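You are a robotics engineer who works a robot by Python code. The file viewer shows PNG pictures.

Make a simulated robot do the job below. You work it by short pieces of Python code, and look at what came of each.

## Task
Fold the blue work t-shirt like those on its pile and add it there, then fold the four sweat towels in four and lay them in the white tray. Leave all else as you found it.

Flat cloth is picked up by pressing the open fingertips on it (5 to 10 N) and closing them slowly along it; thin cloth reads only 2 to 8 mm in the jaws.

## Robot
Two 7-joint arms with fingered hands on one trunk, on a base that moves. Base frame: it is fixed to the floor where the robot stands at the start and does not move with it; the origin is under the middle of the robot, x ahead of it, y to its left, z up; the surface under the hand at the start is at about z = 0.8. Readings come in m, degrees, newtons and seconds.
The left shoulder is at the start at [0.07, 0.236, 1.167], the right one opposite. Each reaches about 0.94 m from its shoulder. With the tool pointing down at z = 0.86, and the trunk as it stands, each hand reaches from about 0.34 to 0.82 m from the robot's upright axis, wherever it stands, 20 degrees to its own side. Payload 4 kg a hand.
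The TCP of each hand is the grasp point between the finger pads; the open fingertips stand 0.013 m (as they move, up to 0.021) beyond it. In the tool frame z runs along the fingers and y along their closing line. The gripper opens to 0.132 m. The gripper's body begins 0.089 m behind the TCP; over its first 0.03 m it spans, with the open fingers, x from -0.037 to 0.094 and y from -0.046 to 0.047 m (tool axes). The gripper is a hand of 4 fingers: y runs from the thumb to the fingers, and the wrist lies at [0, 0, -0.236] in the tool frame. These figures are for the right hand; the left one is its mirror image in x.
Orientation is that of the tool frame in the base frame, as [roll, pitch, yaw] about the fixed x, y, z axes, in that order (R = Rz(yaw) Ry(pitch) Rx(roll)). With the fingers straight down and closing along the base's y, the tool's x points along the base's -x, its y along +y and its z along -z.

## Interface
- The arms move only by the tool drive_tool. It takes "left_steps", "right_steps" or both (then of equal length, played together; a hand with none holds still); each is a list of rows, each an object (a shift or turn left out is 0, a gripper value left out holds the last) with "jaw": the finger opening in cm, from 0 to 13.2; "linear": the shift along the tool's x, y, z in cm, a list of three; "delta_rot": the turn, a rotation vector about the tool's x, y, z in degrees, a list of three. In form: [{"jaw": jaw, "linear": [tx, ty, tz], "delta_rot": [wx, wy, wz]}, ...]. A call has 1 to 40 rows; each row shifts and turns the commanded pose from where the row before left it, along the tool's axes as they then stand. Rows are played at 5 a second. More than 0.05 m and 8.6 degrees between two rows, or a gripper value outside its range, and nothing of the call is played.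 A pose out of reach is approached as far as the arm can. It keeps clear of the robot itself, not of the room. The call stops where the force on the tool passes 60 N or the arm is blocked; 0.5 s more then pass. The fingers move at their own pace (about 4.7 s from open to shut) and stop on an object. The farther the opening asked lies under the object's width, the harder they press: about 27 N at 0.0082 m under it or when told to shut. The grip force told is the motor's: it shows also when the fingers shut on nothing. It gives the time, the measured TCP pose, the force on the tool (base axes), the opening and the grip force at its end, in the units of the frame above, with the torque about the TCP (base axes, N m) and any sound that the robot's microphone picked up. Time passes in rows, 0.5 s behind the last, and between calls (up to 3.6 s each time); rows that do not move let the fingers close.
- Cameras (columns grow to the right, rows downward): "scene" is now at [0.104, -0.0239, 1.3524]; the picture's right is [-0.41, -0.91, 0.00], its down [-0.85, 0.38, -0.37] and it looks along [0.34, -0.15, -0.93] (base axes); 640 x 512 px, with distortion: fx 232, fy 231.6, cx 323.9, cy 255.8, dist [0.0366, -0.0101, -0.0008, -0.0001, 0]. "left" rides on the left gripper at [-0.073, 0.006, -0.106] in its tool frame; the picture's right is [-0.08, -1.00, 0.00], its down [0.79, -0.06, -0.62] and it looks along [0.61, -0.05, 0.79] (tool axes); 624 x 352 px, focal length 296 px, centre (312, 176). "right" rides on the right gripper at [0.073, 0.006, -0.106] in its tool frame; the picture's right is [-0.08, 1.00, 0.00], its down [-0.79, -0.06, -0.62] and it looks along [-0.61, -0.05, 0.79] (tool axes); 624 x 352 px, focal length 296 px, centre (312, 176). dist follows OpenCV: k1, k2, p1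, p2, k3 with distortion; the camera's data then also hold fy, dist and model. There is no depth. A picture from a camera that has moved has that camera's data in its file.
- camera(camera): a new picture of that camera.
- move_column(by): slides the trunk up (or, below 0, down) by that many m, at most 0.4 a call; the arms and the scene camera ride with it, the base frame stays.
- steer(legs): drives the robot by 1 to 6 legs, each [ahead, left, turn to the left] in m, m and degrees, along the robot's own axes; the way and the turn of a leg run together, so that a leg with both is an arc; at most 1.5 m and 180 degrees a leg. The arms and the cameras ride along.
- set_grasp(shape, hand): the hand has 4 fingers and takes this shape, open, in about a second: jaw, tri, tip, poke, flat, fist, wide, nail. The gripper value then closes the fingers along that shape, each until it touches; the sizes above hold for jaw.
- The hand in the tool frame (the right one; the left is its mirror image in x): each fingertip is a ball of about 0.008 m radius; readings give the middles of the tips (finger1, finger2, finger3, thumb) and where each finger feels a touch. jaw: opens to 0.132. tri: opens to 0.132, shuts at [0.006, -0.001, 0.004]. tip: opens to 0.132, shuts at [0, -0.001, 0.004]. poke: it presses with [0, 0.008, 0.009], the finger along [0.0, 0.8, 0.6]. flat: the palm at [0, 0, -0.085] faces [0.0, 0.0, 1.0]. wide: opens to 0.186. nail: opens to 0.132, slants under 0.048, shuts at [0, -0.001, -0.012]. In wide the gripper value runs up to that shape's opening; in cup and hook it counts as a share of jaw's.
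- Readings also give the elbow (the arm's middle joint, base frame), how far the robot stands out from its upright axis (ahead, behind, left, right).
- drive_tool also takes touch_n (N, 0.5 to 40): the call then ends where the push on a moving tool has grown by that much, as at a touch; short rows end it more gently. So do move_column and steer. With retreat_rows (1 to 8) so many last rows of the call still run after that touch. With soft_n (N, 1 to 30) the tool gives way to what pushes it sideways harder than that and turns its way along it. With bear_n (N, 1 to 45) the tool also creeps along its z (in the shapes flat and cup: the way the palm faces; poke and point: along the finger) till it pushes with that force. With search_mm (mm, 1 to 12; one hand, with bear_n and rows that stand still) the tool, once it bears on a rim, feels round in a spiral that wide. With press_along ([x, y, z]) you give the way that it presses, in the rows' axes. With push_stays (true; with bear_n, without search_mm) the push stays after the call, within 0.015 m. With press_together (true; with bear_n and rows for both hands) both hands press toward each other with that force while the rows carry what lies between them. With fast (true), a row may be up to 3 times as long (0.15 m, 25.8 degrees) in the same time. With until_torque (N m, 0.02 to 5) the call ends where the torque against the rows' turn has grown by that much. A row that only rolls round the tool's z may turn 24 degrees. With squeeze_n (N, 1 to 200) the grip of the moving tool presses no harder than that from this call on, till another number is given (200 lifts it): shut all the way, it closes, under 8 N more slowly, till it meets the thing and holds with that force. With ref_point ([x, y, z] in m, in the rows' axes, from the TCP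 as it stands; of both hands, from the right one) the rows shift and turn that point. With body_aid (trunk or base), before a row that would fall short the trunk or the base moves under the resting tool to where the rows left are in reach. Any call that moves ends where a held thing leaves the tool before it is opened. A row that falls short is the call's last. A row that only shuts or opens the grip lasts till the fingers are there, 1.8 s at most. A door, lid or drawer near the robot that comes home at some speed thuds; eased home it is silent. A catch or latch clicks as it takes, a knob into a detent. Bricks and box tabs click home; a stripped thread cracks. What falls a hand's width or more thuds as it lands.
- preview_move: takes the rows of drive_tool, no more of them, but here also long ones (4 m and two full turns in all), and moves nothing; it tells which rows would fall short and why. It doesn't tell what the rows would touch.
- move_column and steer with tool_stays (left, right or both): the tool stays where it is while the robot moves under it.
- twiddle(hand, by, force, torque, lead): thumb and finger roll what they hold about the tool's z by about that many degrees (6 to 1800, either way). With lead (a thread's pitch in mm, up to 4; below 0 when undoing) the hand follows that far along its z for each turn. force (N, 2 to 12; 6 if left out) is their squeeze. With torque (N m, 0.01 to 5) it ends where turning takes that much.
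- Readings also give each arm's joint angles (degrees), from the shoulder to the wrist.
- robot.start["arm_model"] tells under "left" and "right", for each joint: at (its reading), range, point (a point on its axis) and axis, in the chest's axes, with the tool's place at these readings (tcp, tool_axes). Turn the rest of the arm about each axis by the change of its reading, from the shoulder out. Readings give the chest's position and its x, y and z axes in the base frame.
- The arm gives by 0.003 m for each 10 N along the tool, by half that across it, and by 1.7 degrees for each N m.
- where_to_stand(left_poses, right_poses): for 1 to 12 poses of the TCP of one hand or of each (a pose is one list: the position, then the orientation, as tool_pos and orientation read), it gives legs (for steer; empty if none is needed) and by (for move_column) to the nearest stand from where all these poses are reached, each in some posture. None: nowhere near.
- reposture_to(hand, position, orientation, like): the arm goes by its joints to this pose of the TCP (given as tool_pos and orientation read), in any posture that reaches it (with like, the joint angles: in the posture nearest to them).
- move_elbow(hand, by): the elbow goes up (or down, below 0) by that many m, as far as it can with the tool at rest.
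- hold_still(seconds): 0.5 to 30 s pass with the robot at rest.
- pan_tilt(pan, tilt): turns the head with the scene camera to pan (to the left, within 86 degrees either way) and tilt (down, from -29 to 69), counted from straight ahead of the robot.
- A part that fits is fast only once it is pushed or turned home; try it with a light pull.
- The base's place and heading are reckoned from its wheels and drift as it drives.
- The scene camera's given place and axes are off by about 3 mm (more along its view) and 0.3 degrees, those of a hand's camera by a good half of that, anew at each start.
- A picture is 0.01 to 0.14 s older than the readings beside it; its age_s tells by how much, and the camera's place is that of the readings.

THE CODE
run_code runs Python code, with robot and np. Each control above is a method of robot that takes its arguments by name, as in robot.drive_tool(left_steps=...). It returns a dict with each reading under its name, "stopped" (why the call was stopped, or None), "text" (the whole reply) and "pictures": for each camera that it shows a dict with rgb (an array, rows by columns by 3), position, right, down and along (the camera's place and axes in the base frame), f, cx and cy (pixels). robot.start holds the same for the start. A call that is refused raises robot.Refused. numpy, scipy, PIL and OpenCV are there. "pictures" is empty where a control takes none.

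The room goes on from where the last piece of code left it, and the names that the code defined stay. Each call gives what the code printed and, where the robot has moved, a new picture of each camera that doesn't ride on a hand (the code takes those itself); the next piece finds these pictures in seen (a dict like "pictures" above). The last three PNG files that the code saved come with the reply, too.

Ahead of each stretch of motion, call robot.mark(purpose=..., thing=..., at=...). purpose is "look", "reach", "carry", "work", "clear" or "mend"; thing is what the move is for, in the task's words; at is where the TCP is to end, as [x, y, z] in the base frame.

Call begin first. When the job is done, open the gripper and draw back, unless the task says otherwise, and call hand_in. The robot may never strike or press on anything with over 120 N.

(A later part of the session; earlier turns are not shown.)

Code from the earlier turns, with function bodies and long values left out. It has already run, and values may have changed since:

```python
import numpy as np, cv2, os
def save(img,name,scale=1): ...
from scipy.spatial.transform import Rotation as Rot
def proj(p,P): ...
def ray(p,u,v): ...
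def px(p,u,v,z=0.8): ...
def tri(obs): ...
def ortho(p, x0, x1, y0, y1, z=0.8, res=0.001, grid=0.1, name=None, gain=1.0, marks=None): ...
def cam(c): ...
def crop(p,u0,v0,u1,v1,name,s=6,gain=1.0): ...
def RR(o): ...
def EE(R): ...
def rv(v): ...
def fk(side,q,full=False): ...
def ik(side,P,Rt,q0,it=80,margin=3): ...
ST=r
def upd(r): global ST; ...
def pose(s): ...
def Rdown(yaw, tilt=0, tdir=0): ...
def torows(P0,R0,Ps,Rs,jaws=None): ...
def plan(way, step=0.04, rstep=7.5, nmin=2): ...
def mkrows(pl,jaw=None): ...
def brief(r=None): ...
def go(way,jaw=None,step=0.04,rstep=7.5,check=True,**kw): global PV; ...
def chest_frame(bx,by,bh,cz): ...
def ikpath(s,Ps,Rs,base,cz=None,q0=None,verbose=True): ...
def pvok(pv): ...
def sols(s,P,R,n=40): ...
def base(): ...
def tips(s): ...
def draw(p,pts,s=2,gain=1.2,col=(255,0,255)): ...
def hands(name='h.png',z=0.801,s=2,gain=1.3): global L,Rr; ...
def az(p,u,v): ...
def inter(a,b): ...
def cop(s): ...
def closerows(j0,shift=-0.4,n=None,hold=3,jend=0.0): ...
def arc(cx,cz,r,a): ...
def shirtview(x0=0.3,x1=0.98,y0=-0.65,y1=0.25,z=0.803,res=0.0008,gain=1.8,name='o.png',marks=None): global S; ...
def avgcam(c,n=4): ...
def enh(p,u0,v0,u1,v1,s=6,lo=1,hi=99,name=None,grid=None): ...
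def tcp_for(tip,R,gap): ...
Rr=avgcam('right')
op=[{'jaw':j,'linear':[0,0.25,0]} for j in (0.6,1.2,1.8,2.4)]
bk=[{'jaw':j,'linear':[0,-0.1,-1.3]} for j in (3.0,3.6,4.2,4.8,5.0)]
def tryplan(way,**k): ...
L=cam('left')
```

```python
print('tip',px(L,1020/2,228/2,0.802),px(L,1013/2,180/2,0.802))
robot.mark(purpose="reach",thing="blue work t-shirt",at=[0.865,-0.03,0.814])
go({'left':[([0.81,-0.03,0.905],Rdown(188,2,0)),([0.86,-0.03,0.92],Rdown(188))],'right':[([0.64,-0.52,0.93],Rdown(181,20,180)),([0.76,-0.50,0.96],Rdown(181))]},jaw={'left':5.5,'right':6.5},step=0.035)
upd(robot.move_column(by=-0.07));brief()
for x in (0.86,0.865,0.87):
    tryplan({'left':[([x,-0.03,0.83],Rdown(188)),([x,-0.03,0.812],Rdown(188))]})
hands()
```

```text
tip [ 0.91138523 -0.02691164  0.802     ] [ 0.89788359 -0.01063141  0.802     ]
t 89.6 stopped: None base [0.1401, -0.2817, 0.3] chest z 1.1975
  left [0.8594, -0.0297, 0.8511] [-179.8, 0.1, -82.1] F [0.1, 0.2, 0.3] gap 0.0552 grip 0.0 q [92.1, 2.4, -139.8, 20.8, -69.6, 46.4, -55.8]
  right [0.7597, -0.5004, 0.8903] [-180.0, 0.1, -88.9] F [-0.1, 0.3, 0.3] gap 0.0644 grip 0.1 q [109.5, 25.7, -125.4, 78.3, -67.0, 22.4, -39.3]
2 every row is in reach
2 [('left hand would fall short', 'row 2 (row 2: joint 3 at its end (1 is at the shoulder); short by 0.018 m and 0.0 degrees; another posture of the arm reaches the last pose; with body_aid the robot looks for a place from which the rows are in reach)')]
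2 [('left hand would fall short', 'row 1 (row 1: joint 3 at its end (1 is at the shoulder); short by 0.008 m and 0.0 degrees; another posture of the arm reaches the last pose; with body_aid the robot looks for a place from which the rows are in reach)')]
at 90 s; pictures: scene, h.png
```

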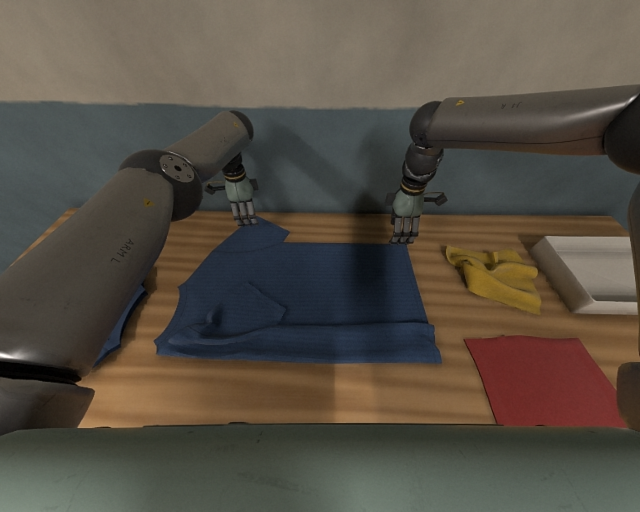

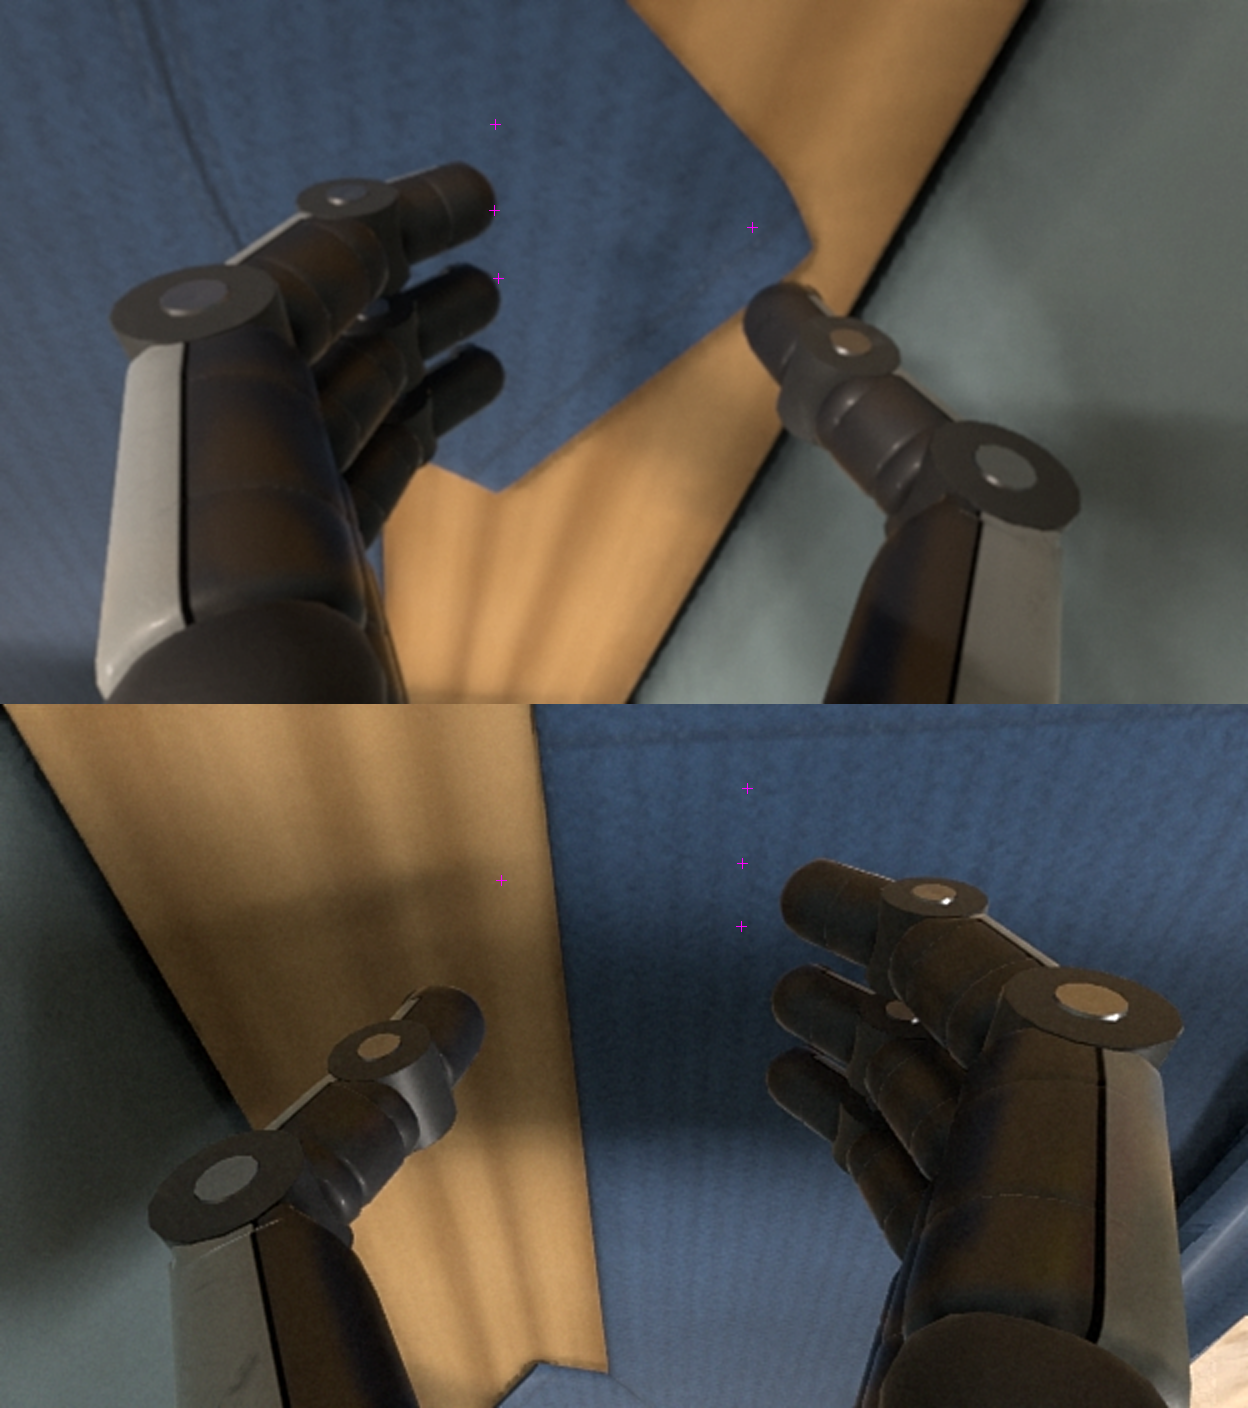

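```python
robot.mark(purpose="reach",thing="blue work t-shirt",at=[0.857,-0.029,0.814])
go({'left':[([0.857,-0.029,0.818],Rdown(188))]},step=0.018)
upd(robot.drive_tool(left_steps=[{'linear':[0,0,0]}]*5,bear_n=7));brief();print(cop('left'))
robot.mark(purpose="work",thing="blue work t-shirt",at=[0.835,-0.032,0.813])
upd(robot.drive_tool(left_steps=closerows(5.5,+0.42),bear_n=7,squeeze_n=11));brief();print(ST['left_fingertips'])
save(draw(cam('left'),[],2,1.5),'h.png')
```

```text
t 92.0 stopped: None base [0.1401, -0.2817, 0.3] chest z 1.1975
  left [0.857, -0.0293, 0.8111] [-180.0, 0.1, -82.0] F [0.5, -0.3, 7.9] gap 0.0546 grip 0.1 q [88.3, 2.2, -141.9, 20.0, -64.3, 46.8, -52.1]
  right [0.7598, -0.5004, 0.8896] [-180.0, 0.1, -88.9] F [-0.2, 0.1, 0.0] gap 0.0644 grip 0.0 q [109.4, 25.6, -125.5, 78.2, -67.0, 22.5, -39.3]
  * left_mean force [0.23, -0.28, 4.35]
  * right_mean force [-0.04, 0.29, 0.11]
  * left joints allow a turn about the tool's z of [130.0, -220.0]
(array([ 0.002,  0.03 , -0.   ]), np.float64(7.9))
t 95.9 stopped: None base [0.1401, -0.2817, 0.3] chest z 1.1975
  left [0.8346, -0.0326, 0.8094] [-179.7, 0.0, -82.0] F [1.3, 0.4, 6.8] gap 0.0092 grip 11.1 q [89.9, 12.7, -117.1, 35.6, -73.0, 21.5, -55.9]
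  right [0.7599, -0.5002, 0.8897] [-180.0, 0.1, -88.9] F [-0.3, 0.1, 0.2] gap 0.0644 grip 0.0 q [109.5, 25.6, -125.5, 78.2, -67.0, 22.5, -39.3]
  * left_mean force [1.28, 0.45, 6.7]
  * right_mean force [-0.26, 0.1, 0.3]
  * left joints allow a turn about the tool's z of [140.0, -250.0]
[[-0.0226, 0.0065, 0.0027], [-0.0003, 0.0099, 0.0032], [0.0229, 0.0072, 0.0031], [0.0, -0.008, 0.0005]]
at 96 s; pictures: scene, h.png
```

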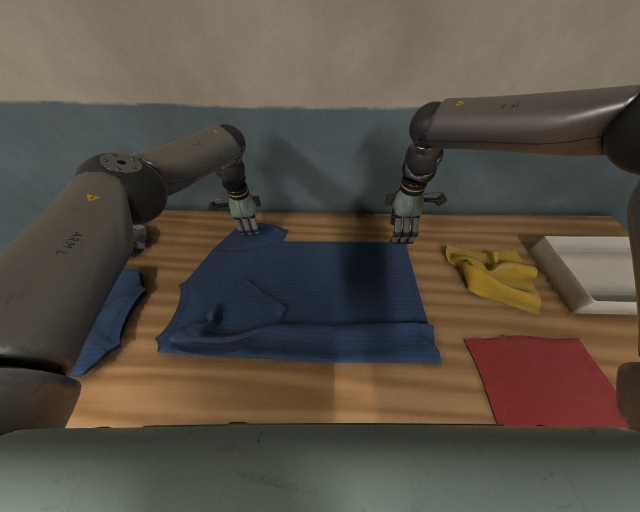

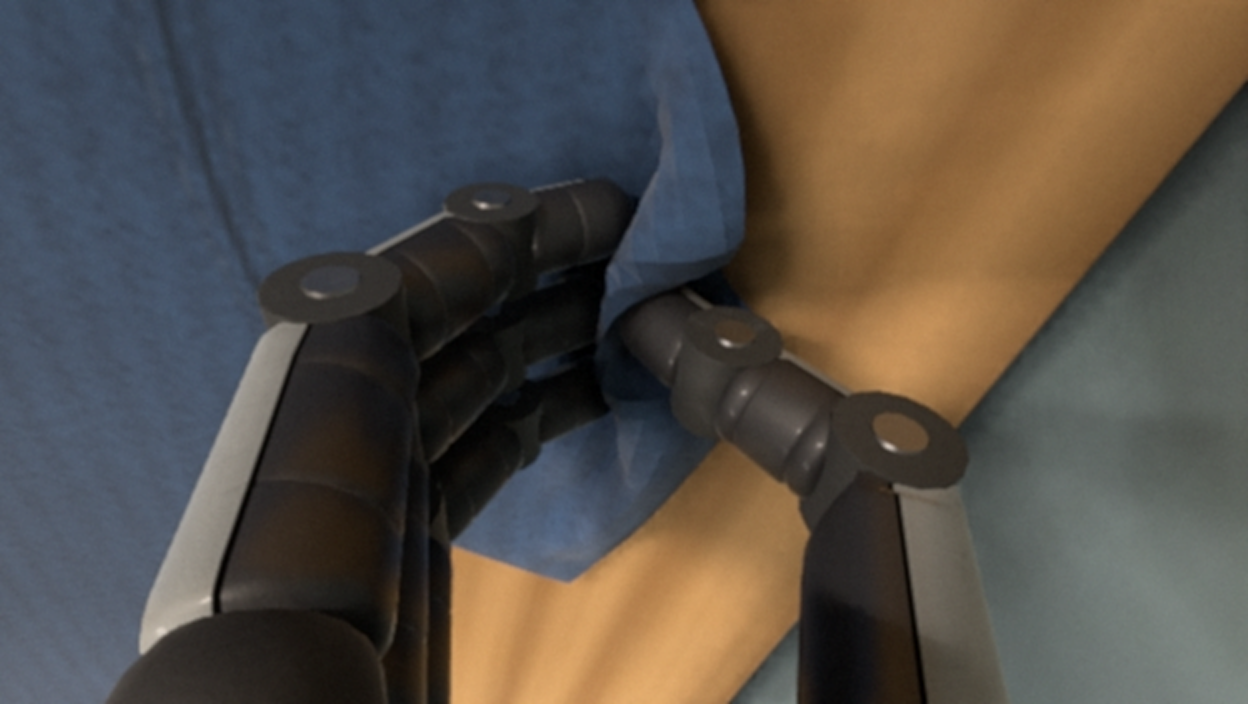

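```python
robot.mark(purpose="work",thing="blue work t-shirt",at=[0.70,-0.028,0.922])
go({'left':[([0.822,-0.032,0.84],Rdown(187)),([0.775,-0.03,0.895],Rdown(184,6,0)),([0.70,-0.028,0.922],Rdown(181,15,0))]},step=0.025);brief()
shirtview();hands(z=None)
```

```text
t 99.0 stopped: None base [0.1401, -0.2817, 0.3] chest z 1.1975
  left [0.6999, -0.0279, 0.9181] [-165.4, -0.5, -88.9] F [-0.3, -0.1, 0.0] gap 0.0012 grip 11.4 q [108.6, 47.8, -110.5, 109.5, -72.3, -3.2, -28.2]
  right [0.76, -0.4996, 0.8897] [-180.0, 0.1, -88.9] F [-0.2, 0.0, -0.1] gap 0.0644 grip 0.0 q [109.3, 25.7, -125.2, 78.1, -67.2, 22.3, -39.4]
  * left joints allow a turn about the tool's z of [150.0, -200.0]
at 99 s; pictures: scene, o.png, h.png
```

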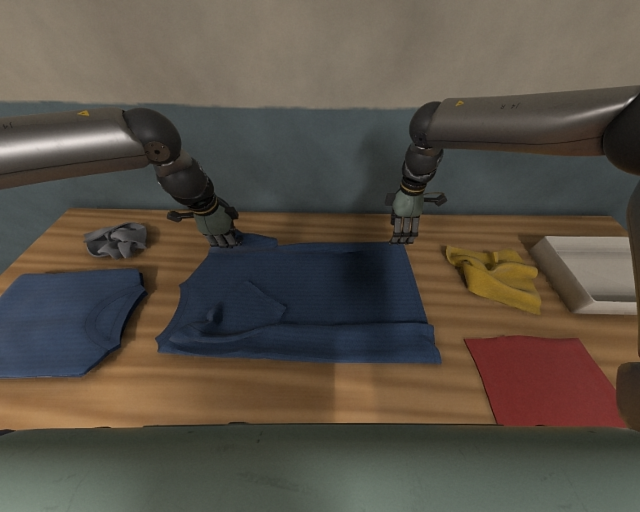

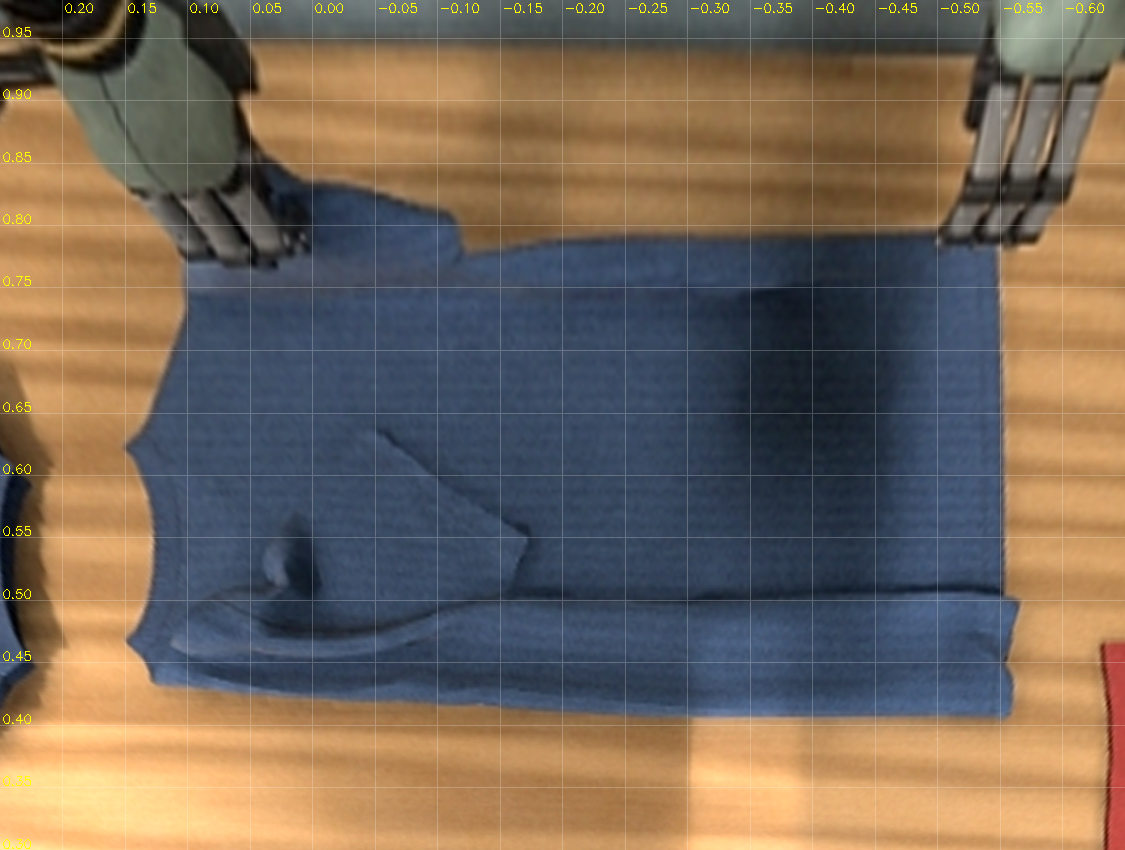

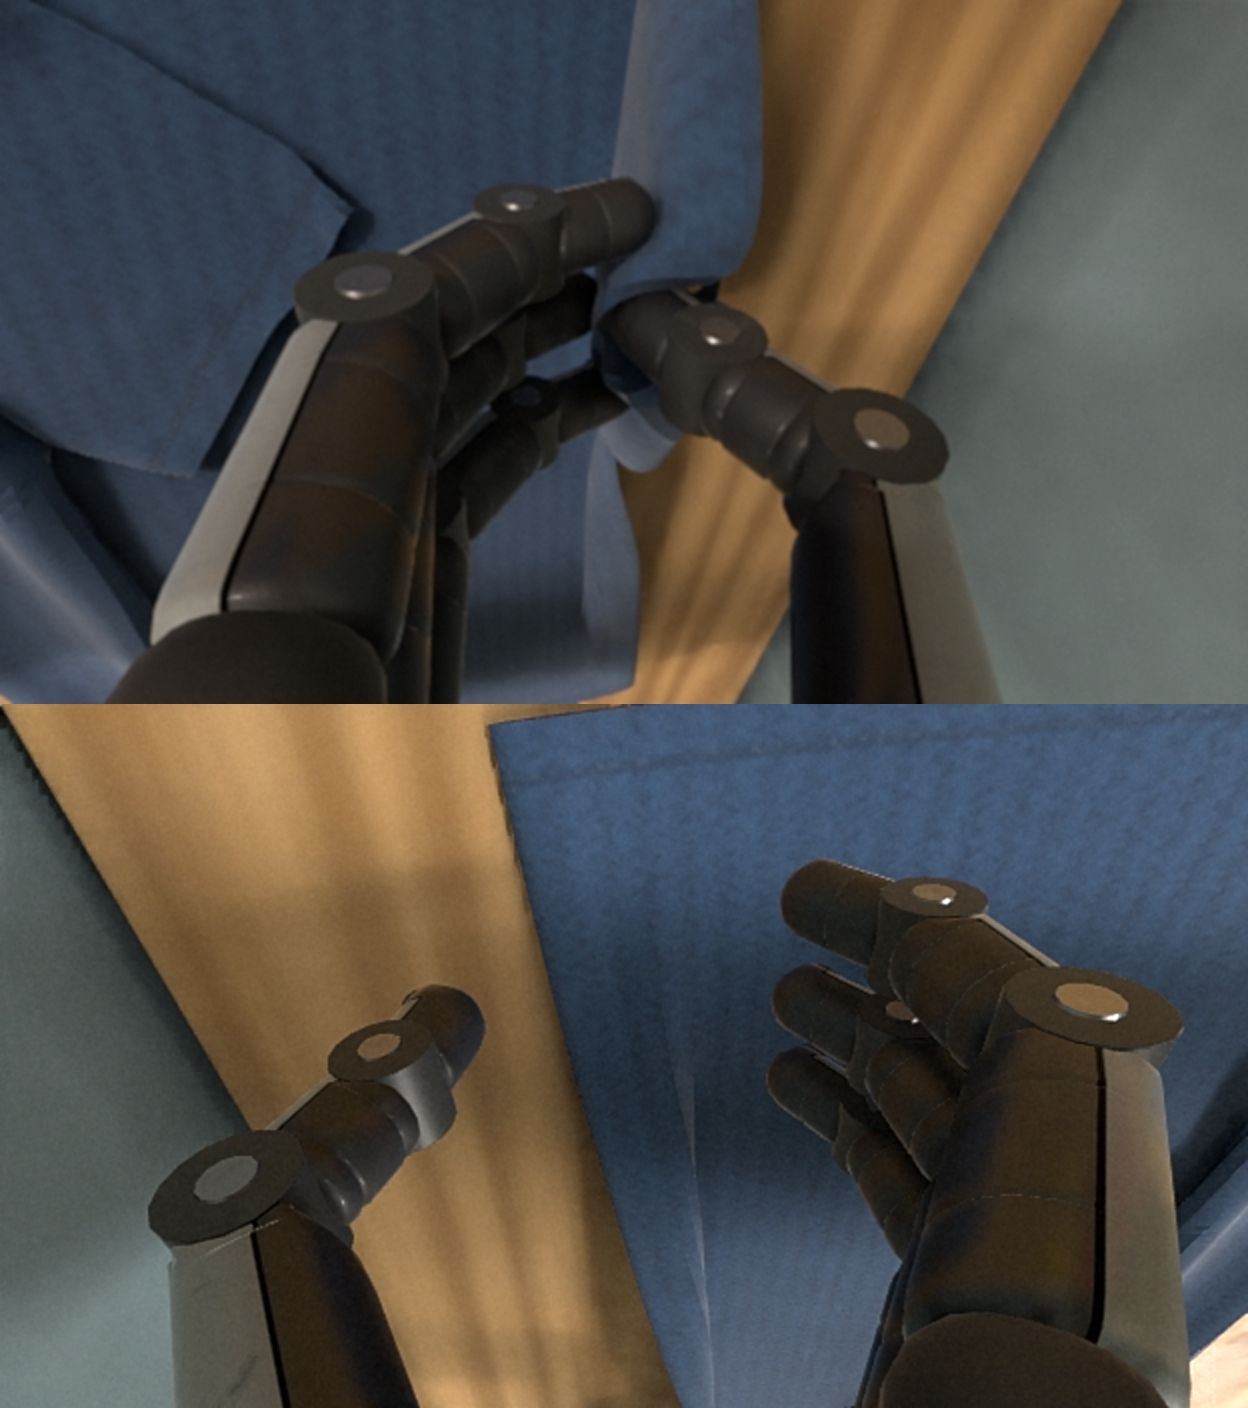

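```python
c=px(Rr,489/2,(725-704)/2,0.803);e=px(Rr,540/2,(930-704)/2,0.803);print(c,e)
ed=(e-c)/np.linalg.norm(e-c);inw=np.array([-ed[1],ed[0],0]);print(inw)
yaw=np.degrees(np.arctan2(inw[1],inw[0]))%360;print(yaw)
g=3.5;T=c+ed*0.026+inw*(0.006+0.010+g/200);print(T)
robot.mark(purpose="reach",thing="blue work t-shirt",at=[float(T[0]),float(T[1]),0.815])
go({'right':[([T[0],T[1],0.85],Rdown(yaw)),([T[0],T[1],0.821],Rdown(yaw))]},jaw=g,step=0.015)
upd(robot.drive_tool(right_steps=[{'linear':[0,0,0]}]*5,bear_n=7));brief();print(cop('right'))
save(draw(cam('right'),[],2,1.5),'h.png')
```

```text
[ 0.79557952 -0.54550648  0.803     ] [ 0.79029426 -0.48088098  0.803     ]
[-0.99667246 -0.08151081  0.        ]
184.67541256017174
[ 0.76007171 -0.52232361  0.803     ]
t 102.6 stopped: None base [0.1401, -0.2817, 0.3] chest z 1.1966
  left [0.6993, -0.0274, 0.9187] [-165.4, -0.5, -88.9] F [-0.3, -0.1, -0.3] gap 0.0 grip 10.5 q [108.7, 47.8, -110.4, 109.5, -72.5, -3.1, -28.2]
  right [0.7598, -0.5223, 0.8173] [179.5, -0.2, -85.3] F [-0.8, -1.0, 6.9] gap 0.0352 grip 0.1 q [101.0, 26.8, -125.3, 74.0, -63.6, 17.7, -46.4]
  * left_mean force [-0.26, -0.01, -0.24]
  * right_mean force [-0.58, -0.6, 4.74]
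  * right joints allow a turn about the tool's z of [230.0, -130.0]
(array([0.001, 0.022, 0.   ]), np.float64(6.9))
at 103 s; pictures: scene, h.png
```

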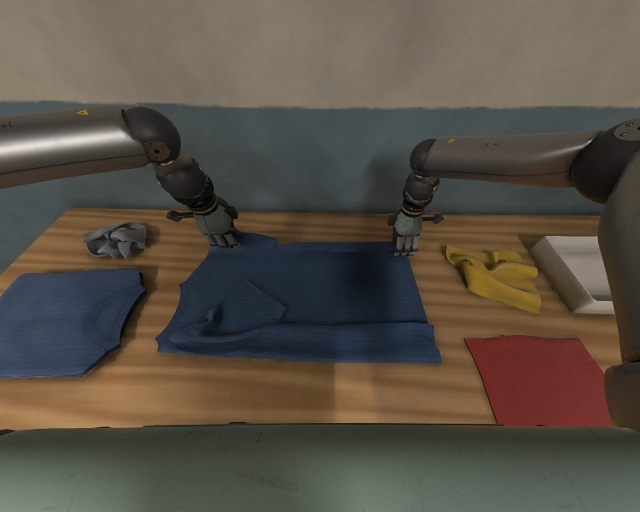

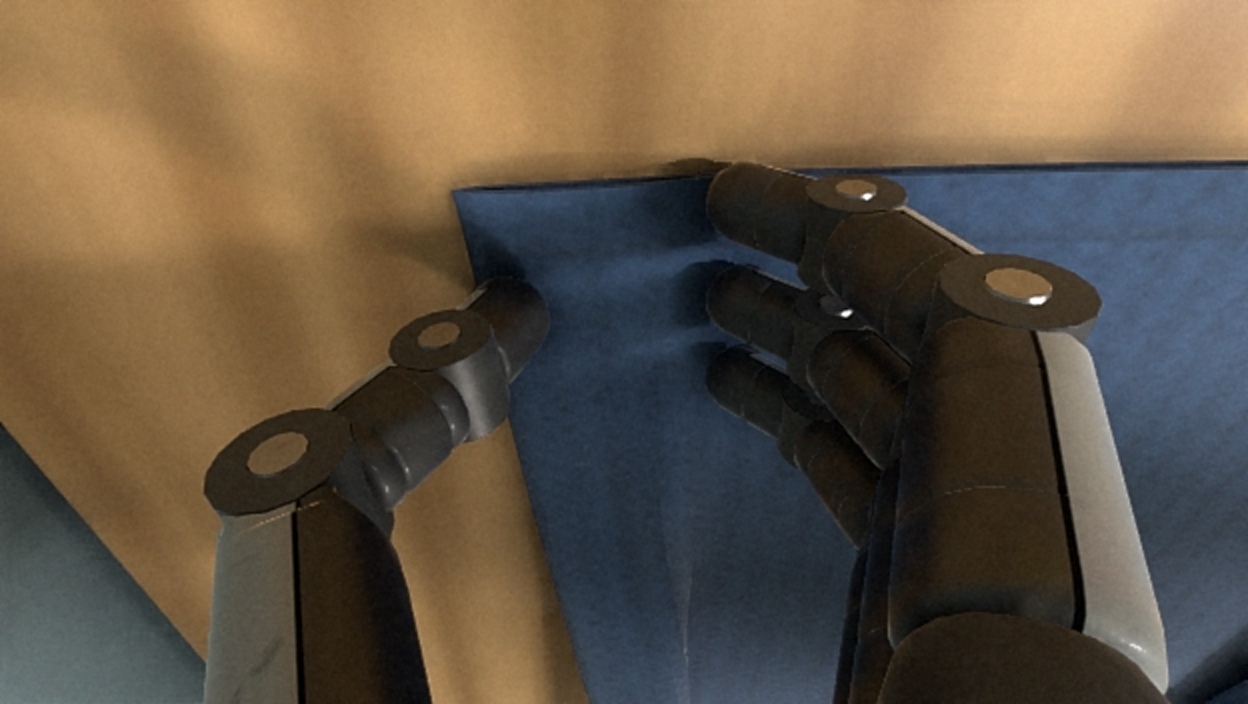

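```python
robot.mark(purpose="work",thing="blue work t-shirt",at=[0.745,-0.523,0.815])
z=closerows(3.5,+0.42)
z=[{'delta_rot':[float(x) for x in np.degrees(Rot.from_matrix(Rdown(yaw).T@Rdown(yaw,0.9,yaw)).as_rotvec())]}]+z
upd(robot.drive_tool(right_steps=z,bear_n=7,squeeze_n=9));brief();print(ST['right_fingertips'])
a=draw(cam('right'),[],2,1.5)
go({'right':[([0.735,-0.523,0.84],Rdown(183,5,0))]},step=0.01);brief()
save(np.vstack([a,draw(cam('right'),[],2,1.5)]),'h.png')
```

```text
t 105.8 stopped: None base [0.1401, -0.2817, 0.3] chest z 1.1966
  left [0.6993, -0.0273, 0.9189] [-165.4, -0.5, -88.9] F [-0.2, -0.1, -0.2] gap 0.0 grip 11.0 q [108.8, 47.8, -110.4, 109.5, -72.5, -3.0, -28.2]
  right [0.7459, -0.5235, 0.8153] [179.0, 0.0, -85.3] F [-1.1, 0.4, 7.2] gap 0.0106 grip 8.9 q [101.3, 28.7, -124.8, 77.5, -63.8, 16.4, -45.2]
  * left_mean force [-0.24, -0.03, -0.23]
  * right_mean force [-0.43, 0.11, 6.94]
  * right joints allow a turn about the tool's z of [220.0, -140.0]
[[0.0235, 0.0092, 0.0028], [-0.0007, 0.0112, 0.0042], [-0.0226, 0.0083, 0.0041], [0.0001, -0.0089, 0.0017]]
t 107.7 stopped: None base [0.1401, -0.2817, 0.3] chest z 1.1967
  left [0.6996, -0.0275, 0.9188] [-165.4, -0.5, -88.9] F [-0.2, 0.0, -0.2] gap 0.0 grip 10.7 q [108.8, 47.9, -110.4, 109.5, -72.5, -3.0, -28.2]
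  right [0.7335, -0.5241, 0.8357] [-175.1, -0.2, -87.1] F [-0.2, 0.3, -0.2] gap 0.005 grip 8.9 q [104.4, 35.2, -122.7, 89.7, -62.8, 7.8, -38.6]
  * right joints allow a turn about the tool's z of [220.0, -140.0]
at 108 s; pictures: scene, h.png
```

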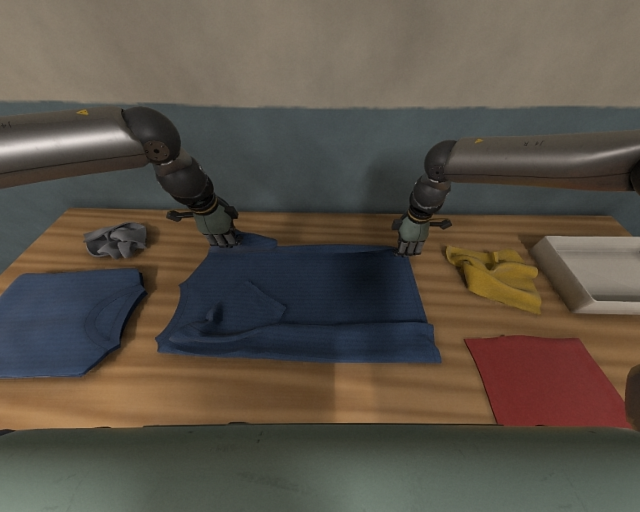

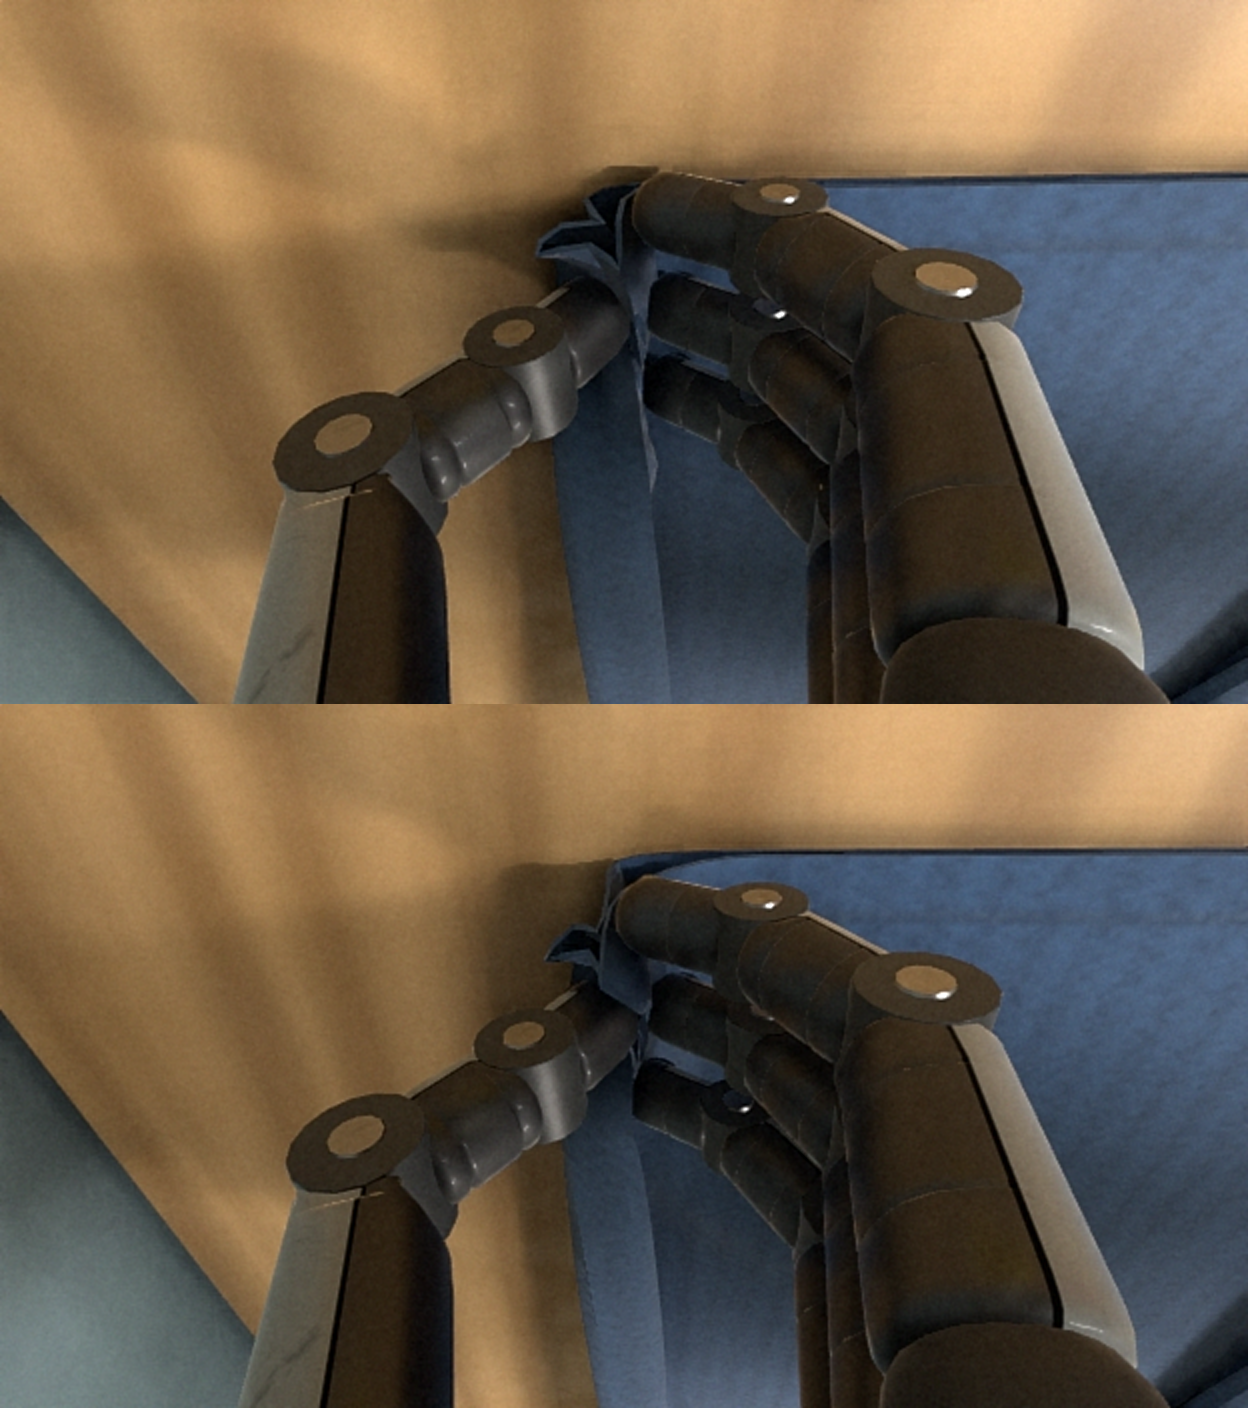

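```python
for bx in (0.14,0.08,0.04):
    print(bx)
    ikpath('left',[[0.63,-0.028,0.89],[0.572,-0.026,0.835],[0.53,-0.026,0.88]],[Rdown(180,30,0),Rdown(180,42,0),Rdown(180,35,0)],(bx,-0.28,0))
    ikpath('right',[[0.645,-0.526,0.83],[0.6,-0.526,0.87]],[Rdown(180,50,0),Rdown(180,50,0)],(bx,-0.28,0))
```

```text
0.14
left [ 0.63  -0.028  0.89 ] [ 106.   60. -115.  136.  -68.  -31.  -19.] 0.0
left [ 0.572 -0.026  0.835] [-13.  19.  12. 141. -81. -69. -92.] 0.0135
left [ 0.53  -0.026  0.88 ] [ 54.  67. -66. 141. -81. -43. -26.] 0.0641
right [ 0.645 -0.526  0.83 ] [  97.   61. -143.  134.    5.  -64.  -71.] 0.0001
right [ 0.6   -0.526  0.87 ] [  95.   67. -144.  141.   16.  -66.  -86.] 0.0239
0.08
left [ 0.63  -0.028  0.89 ] [ 105.   56. -114.  124.  -63.  -27.  -26.] 0.0001
left [ 0.572 -0.026  0.835] [  92.   65. -122.  136.  -39.  -56.  -43.] 0.0
left [ 0.53  -0.026  0.88 ] [ 69.  65. -77. 141. -81. -43. -20.] 0.015
right [ 0.645 -0.526  0.83 ] [  97.   56. -134.  125.  -14.  -57.  -55.] 0.0
right [ 0.6   -0.526  0.87 ] [ 101.   62. -132.  136.  -26.  -61.  -48.] 0.0
0.04
left [ 0.63  -0.028  0.89 ] [ 104.   52. -113.  116.  -61.  -24.  -31.] 0.0
left [ 0.572 -0.026  0.835] [  93.   62. -121.  129.  -39.  -51.  -42.] 0.0001
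left [ 0.53  -0.026  0.88 ] [ 102.   62. -116.  137.  -63.  -40.  -21.] 0.0
right [ 0.645 -0.526  0.83 ] [  97.   53. -132.  119.  -18.  -52.  -52.] 0.0
right [ 0.6   -0.526  0.87 ] [ 102.   58. -130.  130.  -28.  -56.  -45.] 0.0
at 108 s; pictures: none, as the robot has not moved
```

```python
robot.mark(purpose="work",thing="blue work t-shirt",at=[0.578,-0.026,0.84])
upd(robot.steer(legs=[[-0.085,0.0,0.0]],tool_stays='left'));brief()
go({'left':[([0.645,-0.026,0.895],Rdown(180,27,0)),([0.582,-0.026,0.843],Rdown(180,42,0))],
    'right':[([0.652,-0.526,0.84],Rdown(181,27,0)),([0.648,-0.528,0.832],Rdown(181,50,0))]},step=0.018,rstep=5);brief()
shirtview();hands(z=None)
```

```text
t 110.0 stopped: None base [0.0507, -0.2805, 0.1] chest z 1.1966
  left [0.7013, -0.0279, 0.9185] [-165.2, -0.5, -88.9] F [-0.2, 0.2, -0.1] gap 0.0 grip 11.3 q [105.7, 38.7, -110.3, 88.4, -70.0, 1.3, -39.1]
  right [0.6503, -0.5236, 0.8355] [-175.1, -0.2, -87.0] F [0.1, 0.7, 0.5] gap 0.0042 grip 9.4 q [104.4, 35.2, -122.7, 89.7, -62.7, 7.8, -38.6]
t 112.9 stopped: None base [0.051, -0.2805, 0.1] chest z 1.1963
  left [0.5817, -0.0261, 0.8429] [-137.9, 0.0, -90.0] F [0.0, 0.0, 0.0] gap 0.0 grip 11.5 q [93.8, 61.5, -119.2, 130.4, -42.0, -51.4, -40.1]
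  right [0.648, -0.528, 0.832] [-130.1, -0.8, -89.3] F [0.1, 0.4, 0.1] gap 0.0042 grip 8.9 q [91.9, 57.3, -125.1, 120.8, -18.3, -53.7, -57.6]
  * left joints allow a turn about the tool's z of [140.0, -220.0]
  * right joints allow a turn about the tool's z of [360.0, -130.0]
at 114 s; pictures: scene, o.png, h.png
```

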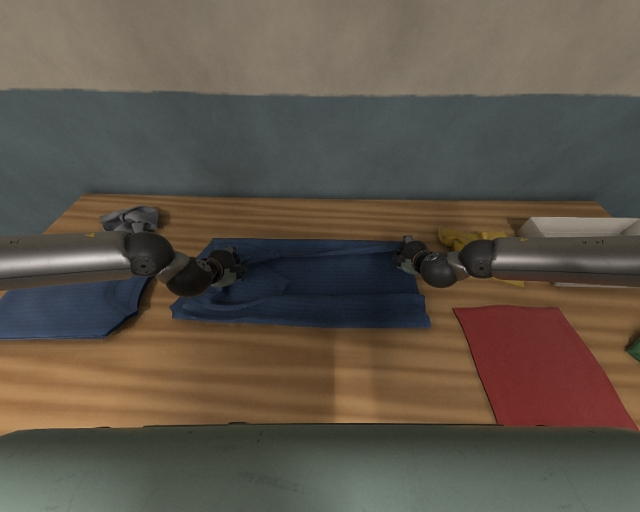

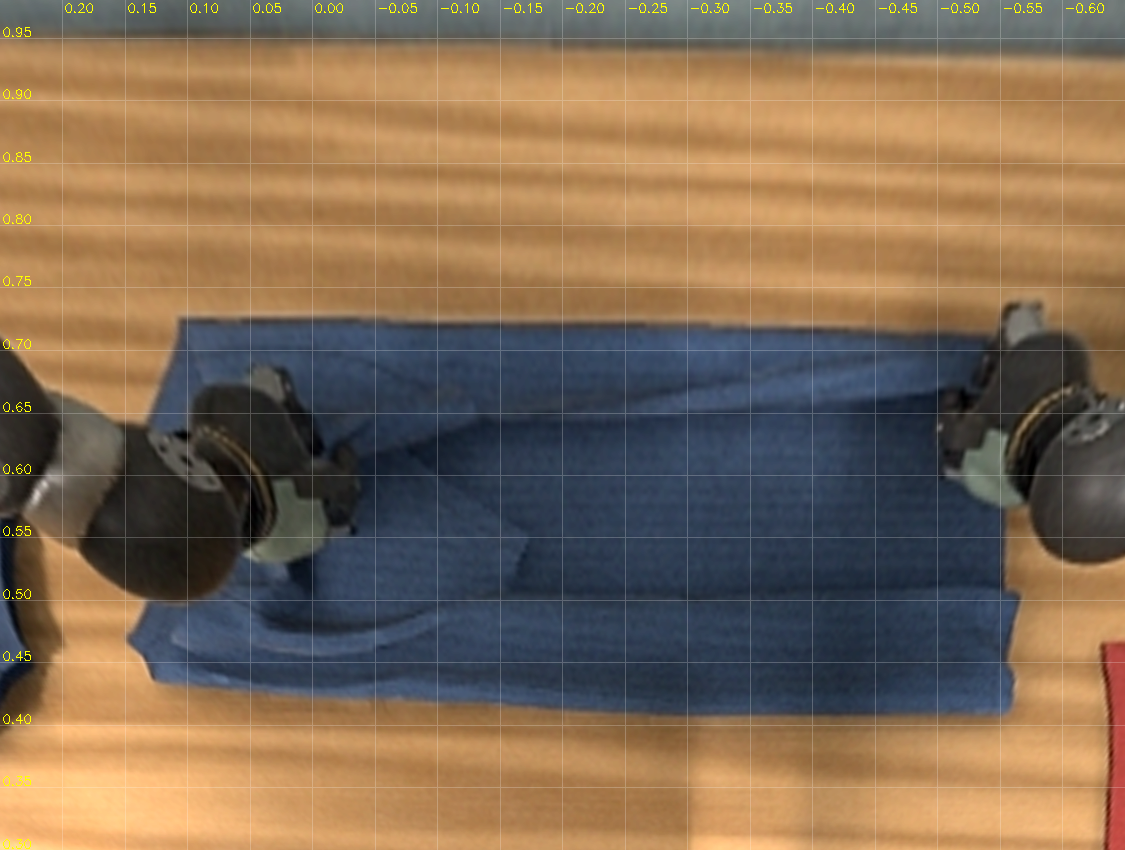

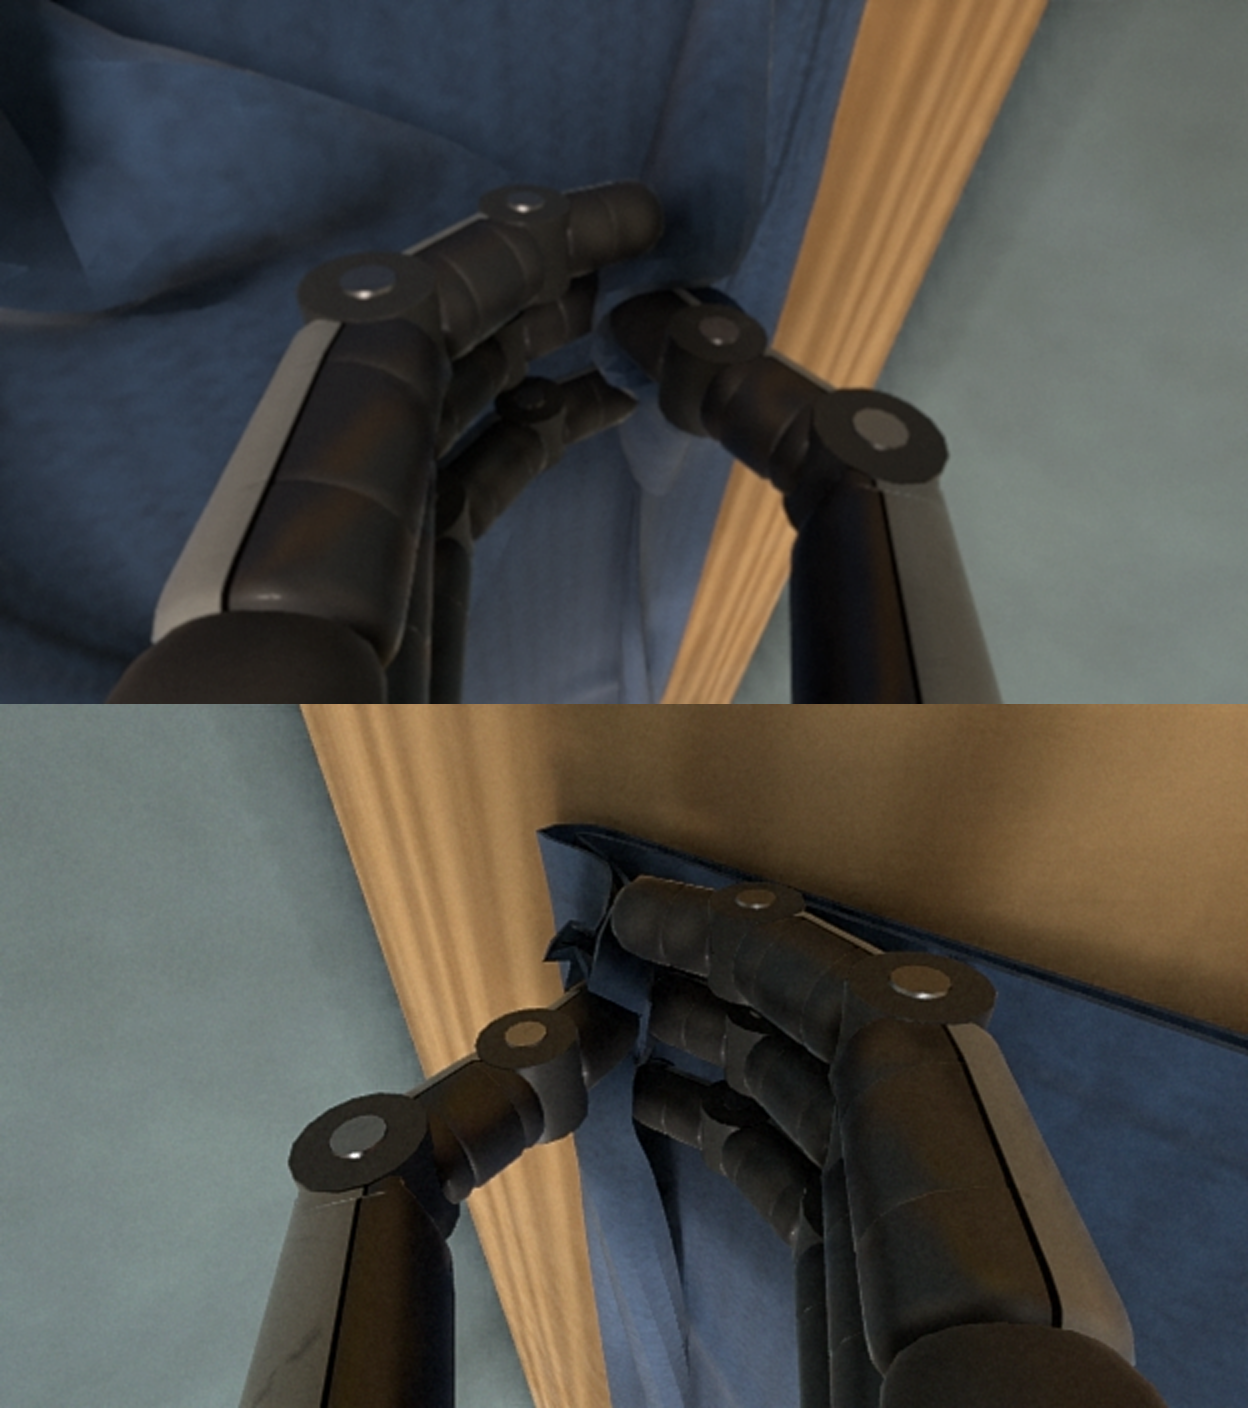

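```python
robot.mark(purpose="work",thing="blue work t-shirt",at=[0.552,-0.026,0.84])
go({'left':[([0.553,-0.026,0.84],None)],'right':[([0.621,-0.532,0.831],None)]},step=0.008);brief()
shirtview(z=0.808)
Rr=cam('right');save(draw(Rr,[],2,1.6),'h.png')
```

```text
t 115.4 stopped: None base [0.051, -0.2805, 0.1] chest z 1.1964
  left [0.5531, -0.026, 0.8405] [-138.0, -0.1, -90.0] F [0.2, -0.2, -0.2] gap 0.0 grip 11.3 q [92.7, 63.9, -120.1, 134.8, -41.6, -54.9, -40.3]
  right [0.6215, -0.5318, 0.8307] [-130.1, -0.8, -89.3] F [0.2, 1.3, -0.2] gap 0.0042 grip 9.1 q [88.2, 61.6, -123.1, 125.0, -14.9, -56.4, -63.4]
  * left joints allow a turn about the tool's z of [140.0, -220.0]
  * right joints allow a turn about the tool's z of [360.0, -120.0]
at 116 s; pictures: scene, o.png, h.png
```

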